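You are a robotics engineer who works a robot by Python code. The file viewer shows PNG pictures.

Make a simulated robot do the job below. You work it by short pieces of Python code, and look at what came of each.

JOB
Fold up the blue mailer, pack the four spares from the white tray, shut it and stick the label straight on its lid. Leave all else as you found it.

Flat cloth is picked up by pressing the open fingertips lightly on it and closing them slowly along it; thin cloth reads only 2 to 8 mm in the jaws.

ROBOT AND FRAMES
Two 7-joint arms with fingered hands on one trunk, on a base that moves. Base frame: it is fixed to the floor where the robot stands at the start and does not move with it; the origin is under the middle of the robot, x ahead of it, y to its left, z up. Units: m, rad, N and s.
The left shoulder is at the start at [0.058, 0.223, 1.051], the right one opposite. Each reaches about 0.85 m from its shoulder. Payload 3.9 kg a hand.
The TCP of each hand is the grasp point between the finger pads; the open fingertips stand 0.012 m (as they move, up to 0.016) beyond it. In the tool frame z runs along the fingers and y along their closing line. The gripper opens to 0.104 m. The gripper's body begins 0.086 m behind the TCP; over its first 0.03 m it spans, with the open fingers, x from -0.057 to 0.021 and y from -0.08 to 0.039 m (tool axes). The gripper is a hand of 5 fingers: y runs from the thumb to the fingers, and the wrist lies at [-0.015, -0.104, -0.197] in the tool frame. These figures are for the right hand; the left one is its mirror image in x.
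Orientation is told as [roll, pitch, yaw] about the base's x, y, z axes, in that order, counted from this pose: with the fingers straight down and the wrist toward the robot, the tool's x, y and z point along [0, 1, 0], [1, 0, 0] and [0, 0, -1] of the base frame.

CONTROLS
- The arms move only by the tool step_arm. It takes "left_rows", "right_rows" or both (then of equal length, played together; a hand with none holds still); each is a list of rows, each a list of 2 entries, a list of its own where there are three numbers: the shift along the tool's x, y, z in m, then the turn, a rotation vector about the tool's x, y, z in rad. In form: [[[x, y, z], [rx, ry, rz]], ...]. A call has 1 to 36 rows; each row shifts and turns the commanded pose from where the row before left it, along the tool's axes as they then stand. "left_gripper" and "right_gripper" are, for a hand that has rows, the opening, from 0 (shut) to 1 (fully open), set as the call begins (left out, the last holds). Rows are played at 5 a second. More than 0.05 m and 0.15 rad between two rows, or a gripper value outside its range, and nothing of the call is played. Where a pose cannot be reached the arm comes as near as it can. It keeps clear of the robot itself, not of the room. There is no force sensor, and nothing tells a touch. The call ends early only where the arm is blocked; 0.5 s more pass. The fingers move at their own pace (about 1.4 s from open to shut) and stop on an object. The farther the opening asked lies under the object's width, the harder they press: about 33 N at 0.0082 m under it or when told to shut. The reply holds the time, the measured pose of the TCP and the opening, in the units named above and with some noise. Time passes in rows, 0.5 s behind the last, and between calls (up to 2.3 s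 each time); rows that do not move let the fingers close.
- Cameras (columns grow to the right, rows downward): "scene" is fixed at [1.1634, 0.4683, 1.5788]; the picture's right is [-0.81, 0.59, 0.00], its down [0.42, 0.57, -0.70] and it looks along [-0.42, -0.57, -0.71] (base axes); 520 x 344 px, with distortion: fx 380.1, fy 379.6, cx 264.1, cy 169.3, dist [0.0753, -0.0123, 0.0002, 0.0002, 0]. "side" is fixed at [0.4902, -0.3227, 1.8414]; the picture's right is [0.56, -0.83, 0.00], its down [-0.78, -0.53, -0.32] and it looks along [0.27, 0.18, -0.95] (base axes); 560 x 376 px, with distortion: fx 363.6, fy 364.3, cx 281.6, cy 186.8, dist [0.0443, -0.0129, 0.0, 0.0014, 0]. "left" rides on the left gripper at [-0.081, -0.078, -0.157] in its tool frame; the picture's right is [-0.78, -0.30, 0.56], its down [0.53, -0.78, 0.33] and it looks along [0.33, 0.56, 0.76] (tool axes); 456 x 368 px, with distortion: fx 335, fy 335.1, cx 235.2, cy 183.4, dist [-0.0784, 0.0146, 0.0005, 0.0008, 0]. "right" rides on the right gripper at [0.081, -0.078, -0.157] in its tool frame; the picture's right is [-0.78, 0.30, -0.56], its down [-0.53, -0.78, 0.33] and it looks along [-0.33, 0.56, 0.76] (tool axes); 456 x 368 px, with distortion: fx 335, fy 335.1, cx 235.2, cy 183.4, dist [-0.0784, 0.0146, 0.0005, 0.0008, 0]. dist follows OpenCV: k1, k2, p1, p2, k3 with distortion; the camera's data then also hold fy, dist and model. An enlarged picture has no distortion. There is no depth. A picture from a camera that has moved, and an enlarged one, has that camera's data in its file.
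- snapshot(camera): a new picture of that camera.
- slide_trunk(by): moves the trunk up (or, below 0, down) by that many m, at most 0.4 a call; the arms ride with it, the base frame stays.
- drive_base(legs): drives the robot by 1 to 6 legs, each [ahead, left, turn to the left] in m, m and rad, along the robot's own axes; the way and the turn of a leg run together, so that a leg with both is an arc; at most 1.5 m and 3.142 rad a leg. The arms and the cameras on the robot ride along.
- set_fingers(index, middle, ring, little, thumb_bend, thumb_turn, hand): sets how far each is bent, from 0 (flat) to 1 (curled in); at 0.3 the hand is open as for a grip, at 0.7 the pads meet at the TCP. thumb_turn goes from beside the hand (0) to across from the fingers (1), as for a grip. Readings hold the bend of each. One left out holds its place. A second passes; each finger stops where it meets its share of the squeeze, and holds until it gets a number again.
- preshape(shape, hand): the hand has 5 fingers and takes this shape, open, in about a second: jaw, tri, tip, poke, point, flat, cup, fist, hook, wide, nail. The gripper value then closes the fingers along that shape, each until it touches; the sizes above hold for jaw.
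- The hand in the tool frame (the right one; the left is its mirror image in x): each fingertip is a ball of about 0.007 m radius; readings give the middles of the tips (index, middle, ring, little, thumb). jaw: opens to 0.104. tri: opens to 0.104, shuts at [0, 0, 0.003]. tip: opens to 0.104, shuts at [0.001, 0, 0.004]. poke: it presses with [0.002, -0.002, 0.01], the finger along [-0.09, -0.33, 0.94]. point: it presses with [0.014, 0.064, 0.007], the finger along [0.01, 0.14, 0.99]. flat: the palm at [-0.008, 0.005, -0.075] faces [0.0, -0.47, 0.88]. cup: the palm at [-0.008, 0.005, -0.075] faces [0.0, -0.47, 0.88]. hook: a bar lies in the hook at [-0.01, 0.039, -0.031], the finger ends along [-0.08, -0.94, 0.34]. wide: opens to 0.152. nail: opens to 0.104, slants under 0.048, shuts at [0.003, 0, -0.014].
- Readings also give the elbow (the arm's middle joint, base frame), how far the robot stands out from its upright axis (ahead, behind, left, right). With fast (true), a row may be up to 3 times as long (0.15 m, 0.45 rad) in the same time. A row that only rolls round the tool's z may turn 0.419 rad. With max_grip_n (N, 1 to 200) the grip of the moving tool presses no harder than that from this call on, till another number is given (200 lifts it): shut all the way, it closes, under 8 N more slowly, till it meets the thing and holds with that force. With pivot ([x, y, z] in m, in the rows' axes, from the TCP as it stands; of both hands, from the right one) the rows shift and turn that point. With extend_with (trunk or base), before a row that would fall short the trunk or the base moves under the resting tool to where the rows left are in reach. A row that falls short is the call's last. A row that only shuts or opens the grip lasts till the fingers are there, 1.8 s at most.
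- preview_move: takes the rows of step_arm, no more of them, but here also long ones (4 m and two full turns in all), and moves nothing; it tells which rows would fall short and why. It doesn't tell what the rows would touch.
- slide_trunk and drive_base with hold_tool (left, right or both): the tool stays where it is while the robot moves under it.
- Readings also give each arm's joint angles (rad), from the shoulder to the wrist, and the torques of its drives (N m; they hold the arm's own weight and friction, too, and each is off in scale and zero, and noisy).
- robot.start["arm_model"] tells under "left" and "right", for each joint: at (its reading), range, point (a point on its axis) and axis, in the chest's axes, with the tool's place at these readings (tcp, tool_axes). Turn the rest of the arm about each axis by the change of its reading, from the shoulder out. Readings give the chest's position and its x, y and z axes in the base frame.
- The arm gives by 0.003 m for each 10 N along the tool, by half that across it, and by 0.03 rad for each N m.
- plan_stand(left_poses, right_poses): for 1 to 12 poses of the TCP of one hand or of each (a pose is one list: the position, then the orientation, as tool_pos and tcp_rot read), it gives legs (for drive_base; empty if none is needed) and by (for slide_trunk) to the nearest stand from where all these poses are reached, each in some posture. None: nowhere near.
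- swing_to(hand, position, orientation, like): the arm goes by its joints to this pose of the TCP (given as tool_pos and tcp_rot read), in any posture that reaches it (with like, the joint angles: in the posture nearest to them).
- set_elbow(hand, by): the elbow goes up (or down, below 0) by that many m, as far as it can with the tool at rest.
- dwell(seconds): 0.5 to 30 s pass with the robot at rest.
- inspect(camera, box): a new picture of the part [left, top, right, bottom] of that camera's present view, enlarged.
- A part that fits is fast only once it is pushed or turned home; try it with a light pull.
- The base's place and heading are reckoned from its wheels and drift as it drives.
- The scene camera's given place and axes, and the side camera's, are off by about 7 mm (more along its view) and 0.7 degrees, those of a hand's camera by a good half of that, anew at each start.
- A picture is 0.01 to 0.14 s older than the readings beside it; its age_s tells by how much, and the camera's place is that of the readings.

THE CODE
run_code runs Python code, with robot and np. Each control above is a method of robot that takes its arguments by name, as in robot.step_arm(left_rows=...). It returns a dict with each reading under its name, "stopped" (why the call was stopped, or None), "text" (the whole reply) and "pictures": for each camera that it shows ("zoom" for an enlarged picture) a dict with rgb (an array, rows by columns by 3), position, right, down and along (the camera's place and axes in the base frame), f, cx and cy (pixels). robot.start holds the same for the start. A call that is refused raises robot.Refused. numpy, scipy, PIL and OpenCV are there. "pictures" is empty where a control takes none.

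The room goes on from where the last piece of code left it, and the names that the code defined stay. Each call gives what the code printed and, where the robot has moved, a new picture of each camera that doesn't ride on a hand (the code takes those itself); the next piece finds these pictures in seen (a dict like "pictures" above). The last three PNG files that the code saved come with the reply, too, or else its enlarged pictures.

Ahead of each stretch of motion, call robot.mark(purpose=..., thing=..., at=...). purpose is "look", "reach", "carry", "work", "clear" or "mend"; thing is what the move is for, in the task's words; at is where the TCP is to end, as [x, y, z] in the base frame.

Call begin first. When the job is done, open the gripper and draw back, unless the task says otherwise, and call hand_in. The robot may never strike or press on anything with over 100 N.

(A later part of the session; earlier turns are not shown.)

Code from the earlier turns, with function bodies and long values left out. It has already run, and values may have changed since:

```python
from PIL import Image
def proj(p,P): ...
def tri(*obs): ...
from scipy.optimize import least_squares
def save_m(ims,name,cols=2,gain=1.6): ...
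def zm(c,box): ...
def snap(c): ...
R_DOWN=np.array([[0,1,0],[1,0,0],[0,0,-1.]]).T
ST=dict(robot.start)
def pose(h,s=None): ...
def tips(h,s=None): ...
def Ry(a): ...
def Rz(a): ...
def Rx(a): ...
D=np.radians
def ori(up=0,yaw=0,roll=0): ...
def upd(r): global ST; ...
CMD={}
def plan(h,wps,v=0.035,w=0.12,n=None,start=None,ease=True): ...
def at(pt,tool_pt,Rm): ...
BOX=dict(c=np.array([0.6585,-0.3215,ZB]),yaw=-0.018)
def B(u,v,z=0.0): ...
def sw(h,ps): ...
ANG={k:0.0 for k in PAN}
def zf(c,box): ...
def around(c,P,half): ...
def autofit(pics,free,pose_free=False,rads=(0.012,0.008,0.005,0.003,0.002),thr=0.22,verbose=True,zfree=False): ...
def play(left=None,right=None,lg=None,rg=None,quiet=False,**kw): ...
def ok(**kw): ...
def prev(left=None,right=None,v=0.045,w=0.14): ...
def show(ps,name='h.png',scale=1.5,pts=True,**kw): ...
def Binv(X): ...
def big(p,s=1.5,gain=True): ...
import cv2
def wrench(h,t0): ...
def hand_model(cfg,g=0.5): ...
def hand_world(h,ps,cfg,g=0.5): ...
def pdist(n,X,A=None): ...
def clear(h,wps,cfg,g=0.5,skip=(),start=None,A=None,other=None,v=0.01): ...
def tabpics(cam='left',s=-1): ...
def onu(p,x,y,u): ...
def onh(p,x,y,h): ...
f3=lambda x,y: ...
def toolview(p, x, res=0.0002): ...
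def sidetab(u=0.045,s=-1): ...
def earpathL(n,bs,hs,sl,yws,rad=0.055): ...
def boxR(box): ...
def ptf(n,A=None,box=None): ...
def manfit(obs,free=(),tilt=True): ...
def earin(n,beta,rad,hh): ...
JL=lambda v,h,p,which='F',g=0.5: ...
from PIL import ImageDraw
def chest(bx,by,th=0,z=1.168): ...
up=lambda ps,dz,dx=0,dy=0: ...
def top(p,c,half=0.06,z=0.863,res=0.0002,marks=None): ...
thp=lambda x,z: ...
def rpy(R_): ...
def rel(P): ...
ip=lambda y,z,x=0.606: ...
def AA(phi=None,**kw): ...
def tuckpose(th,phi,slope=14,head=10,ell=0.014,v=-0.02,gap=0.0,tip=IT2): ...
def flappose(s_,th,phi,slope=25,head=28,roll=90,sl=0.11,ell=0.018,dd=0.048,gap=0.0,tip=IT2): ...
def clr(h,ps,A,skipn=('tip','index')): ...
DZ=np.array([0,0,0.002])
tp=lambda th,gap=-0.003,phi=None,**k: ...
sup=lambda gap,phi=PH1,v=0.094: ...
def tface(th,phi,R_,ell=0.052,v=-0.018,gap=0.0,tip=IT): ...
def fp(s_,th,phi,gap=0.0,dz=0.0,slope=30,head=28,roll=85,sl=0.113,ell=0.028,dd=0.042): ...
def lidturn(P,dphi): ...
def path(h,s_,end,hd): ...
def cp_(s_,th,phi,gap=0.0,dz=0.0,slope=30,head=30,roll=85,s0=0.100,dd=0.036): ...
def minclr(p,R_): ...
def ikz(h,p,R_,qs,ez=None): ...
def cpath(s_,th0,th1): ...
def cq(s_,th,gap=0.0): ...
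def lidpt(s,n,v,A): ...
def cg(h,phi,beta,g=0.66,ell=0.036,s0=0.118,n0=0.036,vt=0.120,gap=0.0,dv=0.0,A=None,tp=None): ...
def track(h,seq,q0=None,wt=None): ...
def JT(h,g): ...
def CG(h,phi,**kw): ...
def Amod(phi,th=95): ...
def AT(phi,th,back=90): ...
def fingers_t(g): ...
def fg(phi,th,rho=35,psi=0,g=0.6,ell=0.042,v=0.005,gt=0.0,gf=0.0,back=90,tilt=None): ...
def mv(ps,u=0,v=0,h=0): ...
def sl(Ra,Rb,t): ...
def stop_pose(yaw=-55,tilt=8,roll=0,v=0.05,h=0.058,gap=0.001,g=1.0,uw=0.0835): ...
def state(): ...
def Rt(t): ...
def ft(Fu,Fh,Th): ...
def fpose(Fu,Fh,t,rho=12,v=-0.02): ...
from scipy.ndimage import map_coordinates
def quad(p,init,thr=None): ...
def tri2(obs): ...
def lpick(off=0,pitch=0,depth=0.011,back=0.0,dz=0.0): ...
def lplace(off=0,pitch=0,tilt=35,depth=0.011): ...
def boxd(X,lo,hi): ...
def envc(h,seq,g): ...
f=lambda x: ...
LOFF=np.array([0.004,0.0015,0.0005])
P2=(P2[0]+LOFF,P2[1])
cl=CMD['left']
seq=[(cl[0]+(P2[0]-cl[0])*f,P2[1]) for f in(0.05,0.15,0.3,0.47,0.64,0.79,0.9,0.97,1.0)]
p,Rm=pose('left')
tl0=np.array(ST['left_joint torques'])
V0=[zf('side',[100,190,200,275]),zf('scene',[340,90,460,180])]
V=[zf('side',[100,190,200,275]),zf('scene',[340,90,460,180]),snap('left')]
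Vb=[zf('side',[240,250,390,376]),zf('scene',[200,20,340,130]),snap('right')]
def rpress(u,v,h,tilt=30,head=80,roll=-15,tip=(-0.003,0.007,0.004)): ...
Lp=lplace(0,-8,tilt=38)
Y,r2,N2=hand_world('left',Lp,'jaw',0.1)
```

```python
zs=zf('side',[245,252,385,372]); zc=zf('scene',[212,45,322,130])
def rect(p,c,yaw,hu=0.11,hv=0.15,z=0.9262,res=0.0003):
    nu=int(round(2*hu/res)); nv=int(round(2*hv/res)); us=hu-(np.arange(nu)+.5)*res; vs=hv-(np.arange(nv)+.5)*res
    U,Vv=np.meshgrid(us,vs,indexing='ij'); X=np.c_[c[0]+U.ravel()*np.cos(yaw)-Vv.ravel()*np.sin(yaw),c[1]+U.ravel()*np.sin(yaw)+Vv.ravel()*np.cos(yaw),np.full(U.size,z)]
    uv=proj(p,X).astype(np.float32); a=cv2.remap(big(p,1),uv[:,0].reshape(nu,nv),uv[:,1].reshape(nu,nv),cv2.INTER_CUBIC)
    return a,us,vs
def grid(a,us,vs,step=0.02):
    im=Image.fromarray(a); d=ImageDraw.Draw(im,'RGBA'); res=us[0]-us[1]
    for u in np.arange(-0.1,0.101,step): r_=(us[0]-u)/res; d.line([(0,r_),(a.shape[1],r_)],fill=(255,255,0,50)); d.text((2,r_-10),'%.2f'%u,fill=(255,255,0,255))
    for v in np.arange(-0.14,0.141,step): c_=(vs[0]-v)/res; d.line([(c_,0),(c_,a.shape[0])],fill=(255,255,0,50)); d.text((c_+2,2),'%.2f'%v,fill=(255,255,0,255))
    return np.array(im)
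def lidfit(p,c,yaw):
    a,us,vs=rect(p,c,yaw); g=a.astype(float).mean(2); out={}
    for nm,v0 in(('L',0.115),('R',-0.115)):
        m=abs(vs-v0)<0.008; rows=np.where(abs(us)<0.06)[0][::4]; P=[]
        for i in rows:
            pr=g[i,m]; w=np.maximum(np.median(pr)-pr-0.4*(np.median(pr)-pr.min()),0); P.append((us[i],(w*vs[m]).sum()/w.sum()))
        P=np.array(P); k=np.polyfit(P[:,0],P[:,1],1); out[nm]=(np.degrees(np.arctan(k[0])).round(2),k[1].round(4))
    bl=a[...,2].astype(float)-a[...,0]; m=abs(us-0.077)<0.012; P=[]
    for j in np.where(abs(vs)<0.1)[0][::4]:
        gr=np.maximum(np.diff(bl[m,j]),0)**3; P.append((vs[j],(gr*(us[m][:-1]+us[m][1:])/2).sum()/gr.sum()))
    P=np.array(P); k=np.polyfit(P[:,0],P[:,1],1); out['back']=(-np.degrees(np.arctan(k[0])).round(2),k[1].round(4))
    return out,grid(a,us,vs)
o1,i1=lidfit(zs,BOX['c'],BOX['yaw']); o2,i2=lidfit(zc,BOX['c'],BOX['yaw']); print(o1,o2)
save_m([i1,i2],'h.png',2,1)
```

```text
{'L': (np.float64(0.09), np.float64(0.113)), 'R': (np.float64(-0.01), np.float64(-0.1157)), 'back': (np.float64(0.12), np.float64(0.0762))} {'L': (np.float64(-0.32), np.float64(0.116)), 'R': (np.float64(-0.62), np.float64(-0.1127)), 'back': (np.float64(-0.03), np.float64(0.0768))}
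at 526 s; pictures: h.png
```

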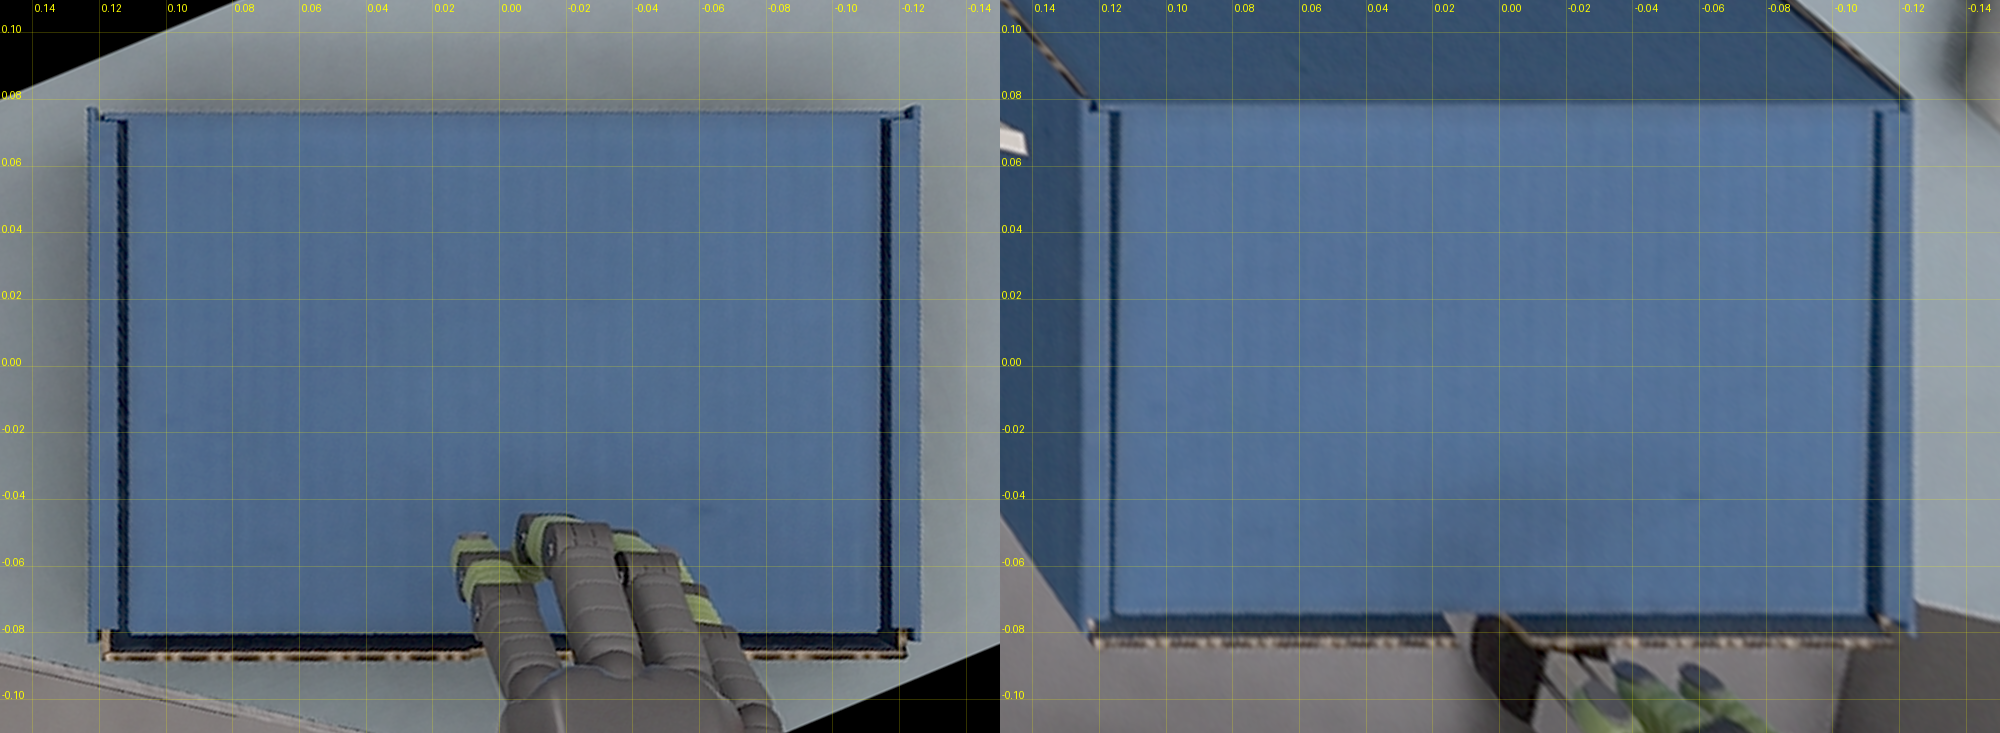

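```python
def lplace(pitch,far_u=0.056,v=-0.021,far_h=0.0765,droop=12,dyaw=0,depth=0.0115):
    Rl=Rz(BOX['yaw'])@Ry(D(pitch+droop)); pin=B(far_u,v,far_h)-Rl@[0.1143-depth,0,0]
    return at(pin+DZ,[0,0,0.003],Rz(BOX['yaw']+D(dyaw))@ori(90-pitch,0))
HV=up(lplace(20),0.055); cl=CMD['left']; print(Binv(HV[0]),HV[0])
WL=[(cl[0]+[-0.004,0,0.035],cl[1]),(np.array([0.428,0.005,1.03]),sl(cl[1],HV[1],0.15)),(np.array([0.44,-0.10,1.055]),sl(cl[1],HV[1],0.4)),(np.array([0.485,-0.30,1.05]),sl(cl[1],HV[1],0.85)),HV]
RW=rpress(0.045,-0.095,0.135,tilt=22,head=66,roll=0,tip=(0.002,-0.002,0.003)); cr=CMD['right']; print(sw('right',RW))
WR=[(B(-0.06,-0.05,0.15),sl(cr[1],RW[1],0.35)),RW]
N=len(plan('left',WL,0.035,0.12)); sL=plan('left',WL,0.035,0.12); sR=plan('right',WR,0.025,0.12); sR+= [sR[-1]]*(N-len(sR))
dm=[]
for a,b in zip(sL,sR):
    X,rr,Nn=hand_world('left',a,'jaw',0.1); Y,r2,N2=hand_world('right',b,'jaw',0.3); dm.append((np.linalg.norm(X[:,None]-Y[None],axis=2)-rr[:,None]-r2[None]).min())
print(N,np.round(dm,2),envc('left',sL[2:],0.1),clear('right',WR,'jaw',g=0.3))
print(prev(left=sL[::2]+[HV],right=sR[::2]+[RW])['text'][:200])
```

```text
[-0.03399842 -0.021       0.18900176] [ 0.51241181 -0.41971893  1.03850176]
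0.622744525410696
17 [0.37 0.38 0.37 0.36 0.35 0.33 0.31 0.3  0.27 0.24 0.22 0.19 0.16 0.13
 0.1  0.08 0.07] {'disp': (0.076, 'thumb', 0), 'label': (0.066, 'thumb', 0), 'bench': (0.133, 'thumb', 0)} {}
preview(14): ['every row is in reach']
every row is in reach
left fingertips at the last pose, as now bent (base frame): [[0.52, -0.427, 1.042], [0.516, -0.41, 1.041], [0.446, -0.407, 1.055], [0.439, -0.397, 1.056], [0.513, -0.419, 1.032]]
at 526 s; pictures: scene, side
```

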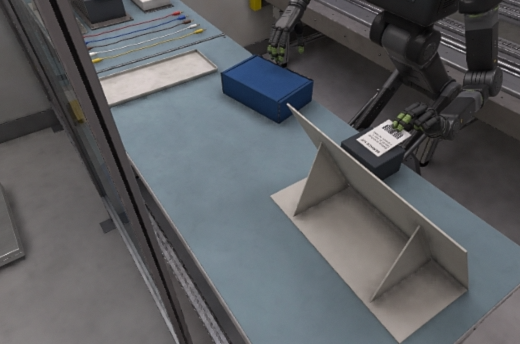

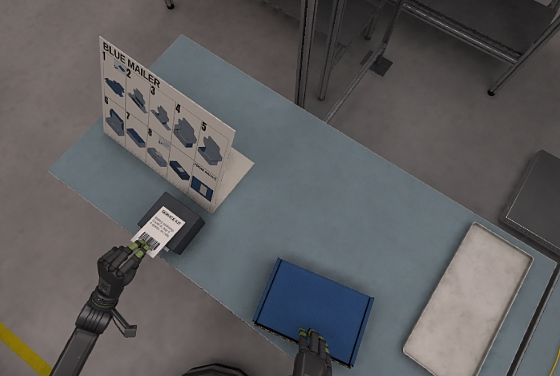

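```python
RW=rpress(0.030,-0.100,0.135,tilt=22,head=62,roll=0,tip=(0.002,-0.002,0.003)); print(sw('right',RW))
WR=[(B(-0.06,-0.05,0.15),sl(cr[1],RW[1],0.35)),RW]; sR=plan('right',WR,0.025,0.12)
robot.mark(purpose='carry',thing='label',at=HV[0].tolist())
r=play(left=sL,right=sR,rg=0.0)
V=[zf('side',[240,250,390,376]),zf('scene',[205,0,345,125]),snap('left'),snap('right')]
state(); save_m([big(z,1.6) for z in V],'h.png',2,1)
```

```text
0.5981760370293138
left tcp [ 0.512  -0.4209  1.0357] err mm [-0.4 -1.2 -2.8] rot err [ 0.001  0.002 -0.003] w 0.0002 q [ 0.84 -0.02 -1.21  1.59  2.05  1.46 -1.83] elbow [ 0.21 -0.16  0.94]
right tcp [ 0.5933 -0.485   0.9909] err mm [ 0.3 -0.7  0.9] rot err [-0.003 -0.001 -0.004] w 0.0001 q [ 1.38  0.45 -1.05  0.82  2.02 -1.19 -1.13] elbow [ 0.26 -0.71  1.1 ]
left 0.0002 [[-0.0281, -0.0307, 0.189], [-0.0966, 0.0038, 0.2028], [-0.035, -0.0226, 0.1789]] y [0.0068, 0.0048, -0.0039, -0.0056, -0.0051]
right 0.0001 [[0.028, -0.0941, 0.1366], [0.0583, -0.1111, 0.1403], [0.0332, -0.1004, 0.1396]] y [0.0027, 0.0025, 0.0035, 0.0066, 0.001]
at 533 s; pictures: scene, side, h.png
```

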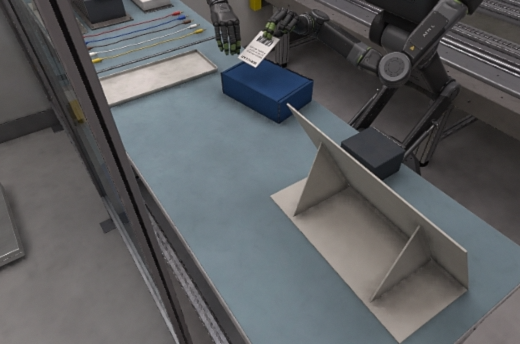

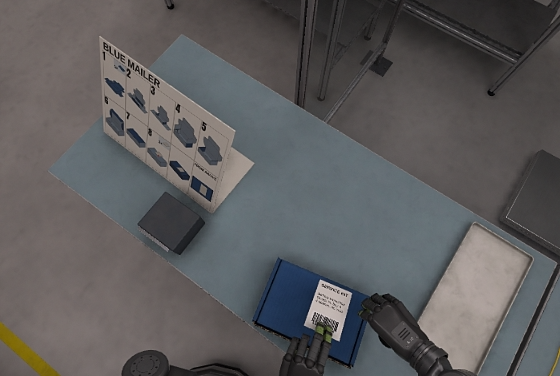

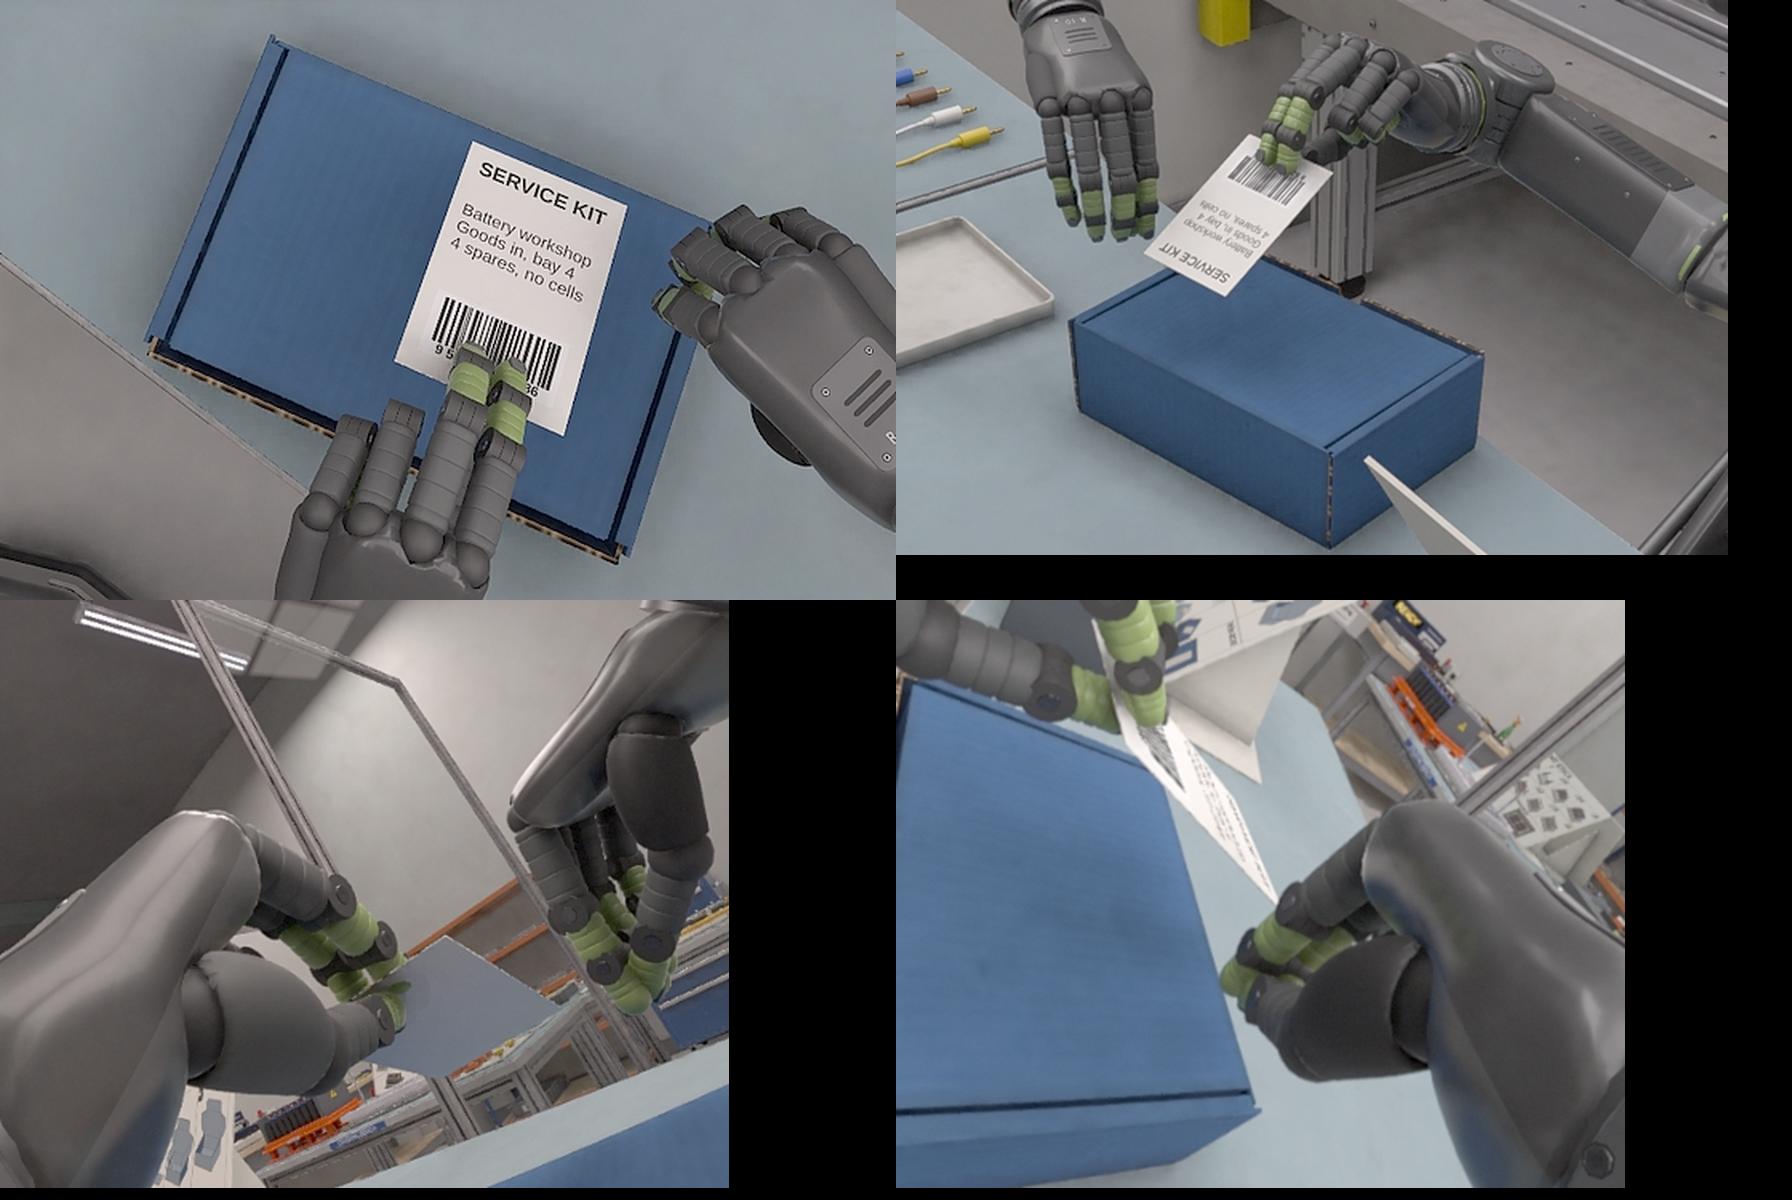

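```python
def quad2(p,init,skip=None):
    g=p['rgb'].astype(float).min(2); init=np.array(init,float); Ls=[]
    for i,(a,b) in enumerate(zip(init,np.roll(init,-1,0))):
        t=(b-a)/np.linalg.norm(b-a); n=np.array([t[1],-t[0]]); P=[]
        fs=np.linspace(0.06,0.94,25) if i!=2 else np.r_[np.linspace(0.04,0.16,6),np.linspace(0.8,0.96,6)]
        for f in fs:
            c=a+f*(b-a); s=np.arange(-3,3.01,0.25); pr=map_coordinates(g,[c[1]+s*n[1],c[0]+s*n[0]],order=1); gr=np.abs(np.diff(pr))**2
            P.append(c+n*((gr*(s[:-1]+.125)).sum()/gr.sum()))
        P=np.array(P); vx,vy,x0,y0=cv2.fitLine(P.astype(np.float32),cv2.DIST_HUBER,0.3,0.01,0.01).ravel(); Ls.append(np.cross([x0,y0,1],[x0+vx,y0+vy,1]))
    out=[np.cross(Ls[i-1],Ls[i]) for i in range(4)]; return np.array([o[:2]/o[2] for o in out])
qs=quad2(V[0],np.array([[472,141],[627,205],[565,436],[395,362]])/1.6-0.2); qc=quad2(V[1],(np.array([[1226,296],[1144,253],[1251,134],[1332,169]])-[896,0])/1.6-0.2)
LM=np.array([[0.05715,0.0382,0],[0.05715,-0.0382,0],[-0.05715,-0.0382,0],[-0.05715,0.0382,0]])
def labfit(obs,x0):
    def W(x): return B(*x[:3])+LM@(Rz(BOX['yaw']+x[3])@Ry(x[4])@Rx(x[5])).T
    s=least_squares(lambda x:np.concatenate([((proj(p,W(x))-q)*np.linalg.norm(p['position']-BOX['c'])/p['f']*1000).ravel() for p,q in obs]),x0,x_scale=[.001]*3+[.01]*3)
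    print('label c',s.x[:3].round(4),'yaw,pitch,roll',np.degrees(s.x[3:]).round(2),'res',np.abs(s.fun).max().round(2)); Q=W(s.x); print(np.array([Binv(q) for q in Q]).round(4).tolist()); return s.x,Q
for a,b in zip(qs,qc): X,e=tri((V[0],*a),(V[1],*b)); print(Binv(X).round(4),e)
xl,QL=labfit([(V[0],qs),(V[1],qc)],[0,-0.02,0.16,0,0.55,0])
```

```text
[0.0599 0.0131 0.1396] [0.0001, 0.0001]
[ 0.0599 -0.0631  0.1429] [0.0001, 0.0001]
[-0.0441 -0.0612  0.1907] [0.0, 0.0]
[-0.0442  0.0151  0.1876] [0.0002, 0.0002]
label c [ 0.0079 -0.024   0.1652] yaw,pitch,roll [-1.05 24.68 -2.59] res 0.24
[[0.0598, 0.0132, 0.1398], [0.0599, -0.0632, 0.1429], [-0.044, -0.0613, 0.1906], [-0.044, 0.0151, 0.1875]]
at 533 s; pictures: none, as the robot has not moved
```

```python
def labT(x): return B(*x[:3]),Rz(BOX['yaw']+x[3])@Ry(x[4])@Rx(x[5])
def lab_move(x,far,pitch,cmd):
    c0_,R0_=labT(x); R1=Rz(BOX['yaw'])@Ry(D(pitch)); c1_=B(*far)-R1@[0.05715,0,0]; dR=R1@R0_.T
    return (c1_+dR@(cmd[0]-c0_),dR@cmd[1])
LP=lab_move(xl,(0.058,-0.021,0.0757),23,CMD['left']); print(Binv(LP[0]-DZ).round(4))
p,Rm=pose('right'); tr=((tips('right')-p)@Rm); print(tr.round(4).tolist())
# real place of right index from the fixed cameras
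T_=tips('right'); z1=around('side',T_[0],0.06); z2=around('scene',T_[0],0.06); ims=[]
for z in(z1,z2):
    im=Image.fromarray(big(z,1.6)); d=ImageDraw.Draw(im)
    for t in T_:
        x,y=(proj(z,(t-DZ)[None])[0]+0.5)*1.6; r_=0.007*z['f']*1.6/np.linalg.norm(t-z['position']); d.ellipse([x-r_,y-r_,x+r_,y+r_],outline=(255,0,0))
    ims.append(np.array(im))
save_m(ims,'h.png',2,1)
RP=rpress(0.052,-0.021,0.0757+0.004+0.0115,tilt=22,head=62,roll=0,tip=tr[0]); print(sw('right',RP),[Binv(RP[0]+RP[1]@t-DZ).round(4).tolist() for t in tr])
Y,r2,N2=hand_world('left',LP,'jaw',0.1); X,rr,Nn=hand_world('right',RP,'jaw',0.0); d=np.linalg.norm(X[:,None]-Y[None],axis=2)-rr[:,None]-r2[None]; j,k=np.unravel_index(d.argmin(),d.shape); print('other',d.min(),Nn[j],N2[k],d[Nn=='cam'].min())
print({n:(round(float((pdist(n,Y)-r2).min()),3),N2[(pdist(n,Y)-r2).argmin()]) for n in('front','lid')},envc('left',[LP],0.1))
print(prev(left=[LP],right=[RP])['text'][:200])
```

```text
[-0.0372 -0.0189  0.1187]
[[0.0071, 0.0027, 0.0041], [-0.0103, 0.0025, 0.0029], [-0.0277, 0.0035, 0.0005], [-0.0428, 0.0066, -0.0116], [-0.0005, 0.001, 0.0002]]
0.6043475405954635 [[0.052, -0.021, 0.0912], [0.0671, -0.0297, 0.0922], [0.0824, -0.0379, 0.0948], [0.095, -0.0464, 0.1072], [0.0573, -0.0272, 0.0942]]
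other 0.05009891326001628 cam fing 0.05009891326001628
{'front': (0.016, np.str_('thumb')), 'lid': (0.015, np.str_('thumb'))} {'disp': (0.344, 'fing', 0), 'label': (0.367, 'fing', 0), 'bench': (0.089, 'cam', 0)}
preview(2): ['every row is in reach']
every row is in reach
left fingertips at the last pose, as now bent (base frame): [[0.517, -0.426, 0.974], [0.513, -0.408, 0.973], [0.443, -0.407, 0.987], [0.435, -0.396, 0.987], [0.51, -0.418, 0.964]
at 533 s; pictures: scene, side, h.png
```

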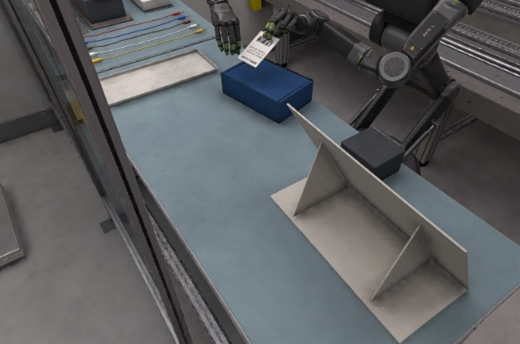

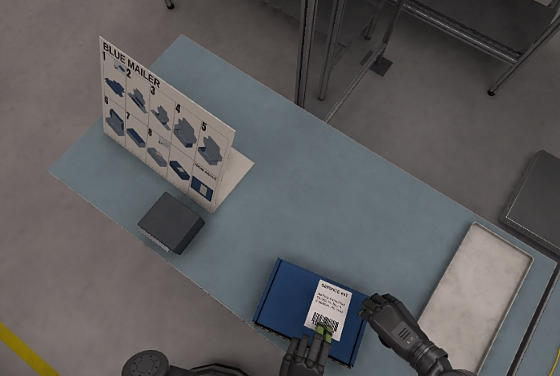

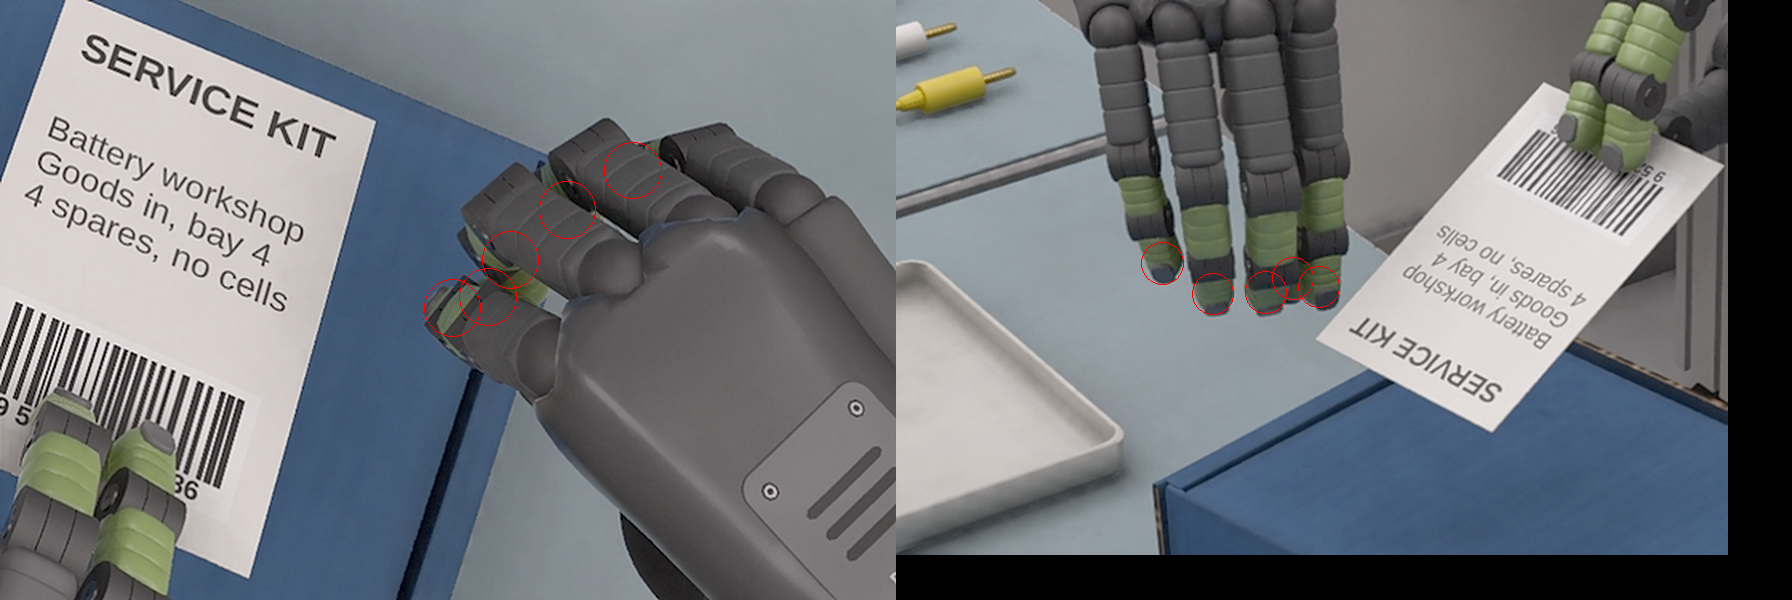

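```python
sL=plan('left',[up(LP,0.012)],0.014,0.03)+[up(LP,0.006),up(LP,0.002),LP]
sR=[CMD['right']]*3+plan('right',[mv(RP,-0.005,-0.03,0.030),up(RP,0.010)],0.016,0.1)
print(len(sL),len(sR))
robot.mark(purpose='carry',thing='label',at=LP[0].tolist())
r=play(left=sL,right=sR)
V=[zf('side',[270,265,380,360]),zf('scene',[215,20,325,110]),snap('left'),snap('right')]
state(); save_m([big(z,1.6) for z in V],'h.png',2,1)
```

```text
9 10
left tcp [ 0.51   -0.4181  0.9686] err mm [ 1.2  0.2 -1.6] rot err [-0.    -0.    -0.004] w 0.0002 q [ 0.77  0.   -1.3   1.45  1.94  1.46 -1.67] elbow [ 0.2  -0.16  0.92]
right tcp [ 0.6039 -0.4082  0.9589] err mm [1.5 0.3 3.4] rot err [-0.003 -0.001 -0.004] w 0.0001 q [ 1.36  0.29 -1.09  0.74  2.   -1.07 -1.13] elbow [ 0.28 -0.66  1.09]
left 0.0002 [[-0.0297, -0.0278, 0.1218], [-0.0985, 0.0063, 0.1347], [-0.0362, -0.0192, 0.1118]] y [0.0068, 0.0048, -0.0039, -0.0056, -0.0051]
right 0.0001 [[0.0536, -0.021, 0.1046], [0.084, -0.038, 0.1083], [0.0589, -0.0272, 0.1076]] y [0.0027, 0.0025, 0.0035, 0.0066, 0.001]
at 535 s; pictures: scene, side, h.png
```

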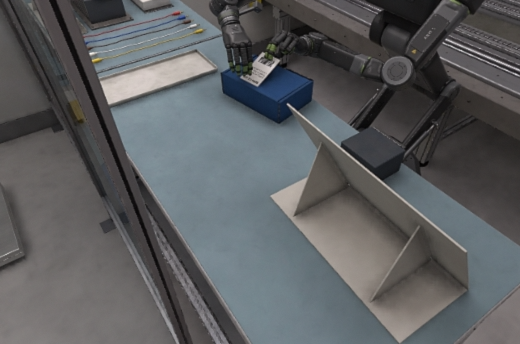

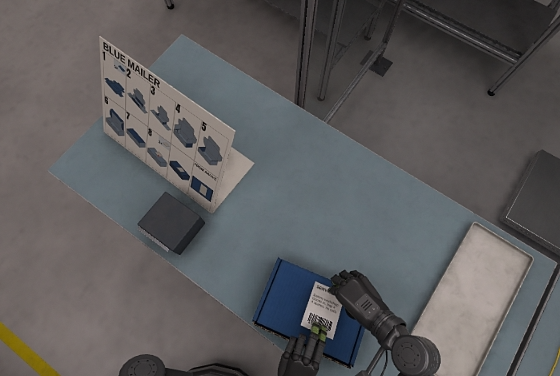

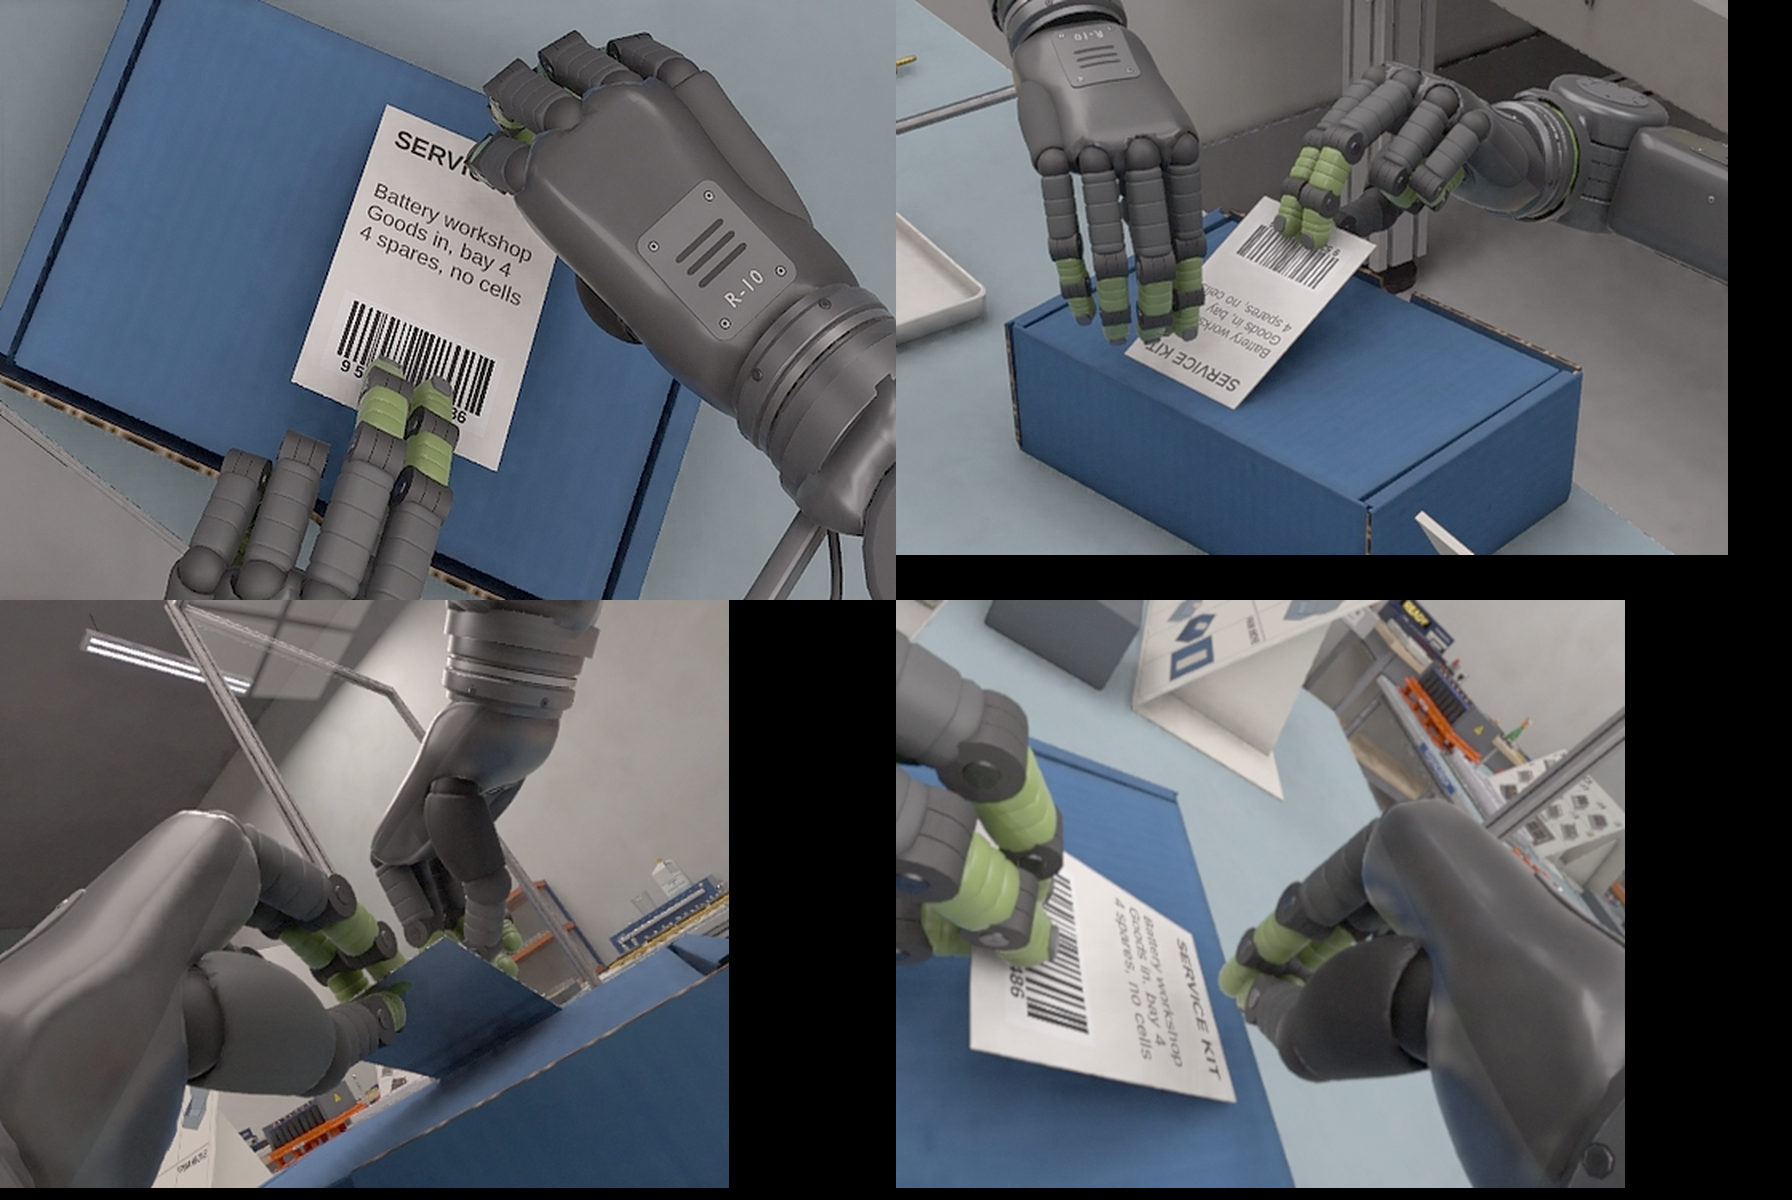

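```python
def edgefit(obs,x0,rad=3):
    # obs: (picture, [(edge index, f0, f1), ...])
    def W(x): return B(*x[:3])+LM@(Rz(BOX['yaw']+x[3])@Ry(x[4])@Rx(x[5])).T
    x=np.array(x0,float)
    for rd in(rad*3,rad):
        M=[]
        for p,segs in obs:
            g=p['rgb'].astype(float).min(2); Q=W(x)
            for i,f0,f1 in segs:
                for f in np.linspace(f0,f1,max(3,int((f1-f0)*24))):
                    X=Q[i]+f*(Q[(i+1)%4]-Q[i]); c=proj(p,X[None])[0]; t=proj(p,(X+0.01*(Q[(i+1)%4]-Q[i]))[None])[0]-c; t/=np.linalg.norm(t); n=np.array([t[1],-t[0]])
                    if n@(c-proj(p,Q.mean(0)[None])[0])<0: n=-n
                    s=np.arange(-rd,rd+.01,0.25); pr=map_coordinates(g,[c[1]+s*n[1],c[0]+s*n[0]],order=1); gr=np.maximum(-np.diff(pr),0)**3
                    M.append((p,i,f,c+n*((gr*(s[:-1]+.125)).sum()/gr.sum()),n))
        def F(x):
            Q=W(x); return np.array([((proj(p,(Q[i]+f*(Q[(i+1)%4]-Q[i]))[None])[0]-tg)@n)*np.linalg.norm(p['position']-BOX['c'])/p['f']*1000 for p,i,f,tg,n in M])
        s=least_squares(F,x,x_scale=[.001]*3+[.01]*3,loss='soft_l1',f_scale=0.3); x=s.x
    print('label c',x[:3].round(4),'yaw,pitch,roll',np.degrees(x[3:]).round(2),'res med',np.median(np.abs(s.fun)).round(2)); print(np.array([Binv(q) for q in W(x)]).round(4).tolist()); return x
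xl2=edgefit([(V[0],[(0,0.05,0.35),(1,0.35,0.95),(2,0.03,0.18),(2,0.75,0.97),(3,0.05,0.95)]),(V[1],[(0,0.05,0.9),(1,0.6,0.95),(2,0.7,0.97),(3,0.05,0.95)])],[0.0054,-0.021,0.098,0,D(23),0])
```

```text
label c [ 0.0061 -0.0206  0.0978] yaw,pitch,roll [ 0.06 23.06  0.04] res med 0.07
[[0.0586, 0.0176, 0.0754], [0.0587, -0.0588, 0.0754], [-0.0465, -0.0589, 0.1201], [-0.0465, 0.0175, 0.1202]]
at 535 s; pictures: none, as the robot has not moved
```

```python
t0=np.array(ST['right_joint torques'])
R1=mv(RP,-0.0035,0,-0.0052)
robot.mark(purpose='work',thing='label',at=R1[0].tolist())
r=play(right=[mv(RP,-0.002,0,0.005),mv(RP,-0.0035,0,0.0),mv(RP,-0.0035,0,-0.0035),R1])
state(); print(wrench('right',t0).round(1))
V1=[zf('scene',[225,40,295,100]),zm('right',[20,150,280,368])]
xl3=edgefit([(zf('side',[270,265,380,360]),[(0,0.05,0.3),(1,0.4,0.95),(2,0.03,0.18),(2,0.75,0.97),(3,0.05,0.95)]),(zf('scene',[215,20,325,110]),[(0,0.05,0.3),(1,0.65,0.95),(2,0.7,0.97),(3,0.05,0.95)])],xl2)
save_m([big(z,1.6) for z in V1],'h.png',2,1)
```

```text
right tcp [ 0.5994 -0.4082  0.9426] err mm [0.5 0.9 2.3] rot err [-0.003 -0.001 -0.004] w 0.0001 q [ 1.32  0.3  -1.09  0.76  1.99 -1.05 -1.15] elbow [ 0.27 -0.67  1.08]
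left 0.0002 [[-0.0316, -0.028, 0.1209], [-0.0987, 0.0062, 0.1349], [-0.0364, -0.0193, 0.112]] y [0.0052, 0.0047, -0.0039, -0.0056, -0.0051]
right 0.0001 [[0.0492, -0.0201, 0.0883], [0.0781, -0.0391, 0.0915], [0.0533, -0.0272, 0.0917]] y [0.0027, 0.0013, 0.001, 0.0034, -0.0]
[-1.  -0.5 -1. ]
label c [ 0.0055 -0.0207  0.0978] yaw,pitch,roll [ 0.46 23.07 -0.28] res med 0.08
[[0.0577, 0.0179, 0.0752], [0.0585, -0.0585, 0.0756], [-0.0467, -0.0593, 0.1203], [-0.0475, 0.0171, 0.12]]
at 537 s; pictures: scene, side, h.png
```

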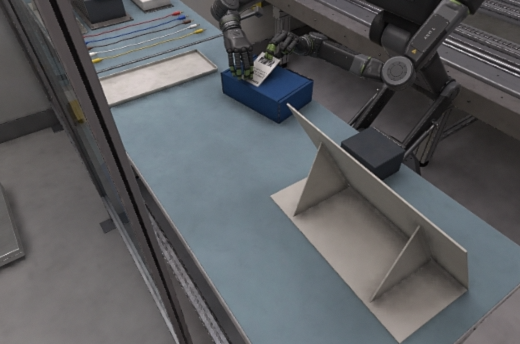

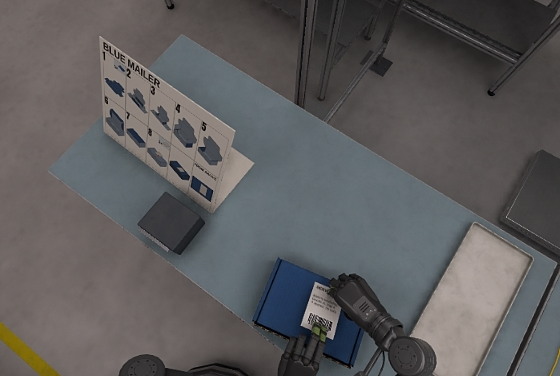

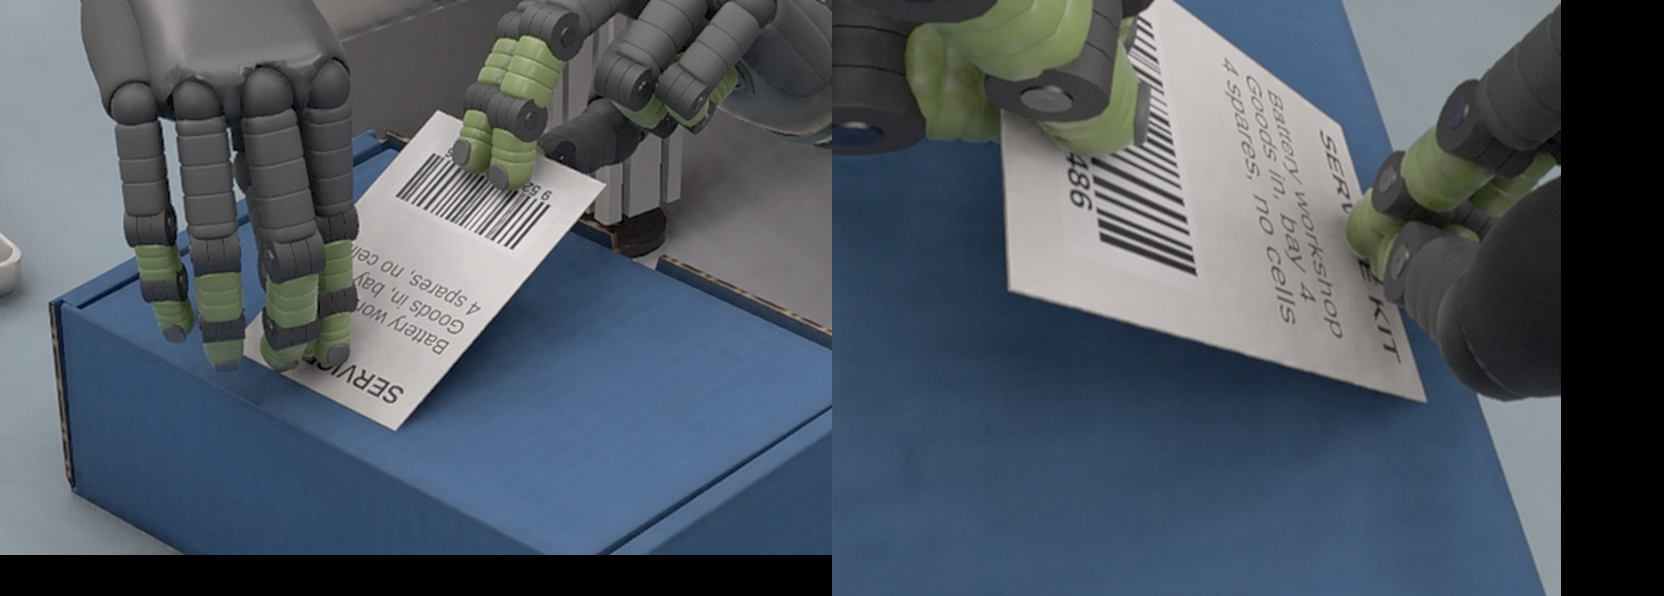

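```python
LB=mv(LP,-0.075,0.01,0.012)
sL=[LP,LP,mv(LP,-0.003,0,-0.001),mv(LP,-0.010,0,-0.002),mv(LP,-0.021,0,-0.002),mv(LP,-0.035,0,0),mv(LP,-0.050,0.002,0.004),mv(LP,-0.065,0.006,0.009),LB]
sR=[up(R1,-0.0015),up(R1,-0.003),up(R1,-0.004),up(R1,-0.005),up(R1,-0.006),up(R1,-0.0065)]
robot.mark(purpose='clear',thing='label',at=LB[0].tolist())
if ok(left=[LB]): r=play(left=sL,right=sR,lg=0.2)
V=[zf('side',[270,265,380,360]),zf('scene',[215,20,325,110]),snap('left'),snap('right')]
state(); print(wrench('right',t0).round(1)); save_m([big(z,1.6) for z in V],'h.png',2,1)
```

```text
preview(2): ['every row is in reach']
left tcp [ 0.4325 -0.4203  0.9787] err mm [-0.7  1.  -3.5] rot err [-0.    -0.    -0.004] w 0.0213 q [ 0.68  0.02 -1.36  1.69  1.87  1.58 -1.83] elbow [ 0.17 -0.15  0.9 ]
right tcp [ 0.5983 -0.4102  0.9379] err mm [-0.6 -1.1  4.1] rot err [-0.003 -0.003 -0.002] w 0.0001 q [ 1.32  0.3  -1.08  0.75  1.99 -1.06 -1.16] elbow [ 0.27 -0.67  1.08]
left 0.0213 [[-0.1028, -0.0157, 0.1417], [-0.1667, 0.0194, 0.1396], [-0.1153, -0.0048, 0.1083]] y [0.0172, 0.0171, -0.0063, -0.0087, -0.0189]
right 0.0001 [[0.0494, -0.02, 0.0839], [0.0787, -0.0381, 0.0881], [0.0549, -0.0284, 0.0875]] y [0.0051, 0.0014, 0.0046, 0.0057, 0.0019]
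[ 1.2  0.4 -5. ]
at 539 s; pictures: scene, side, h.png
```

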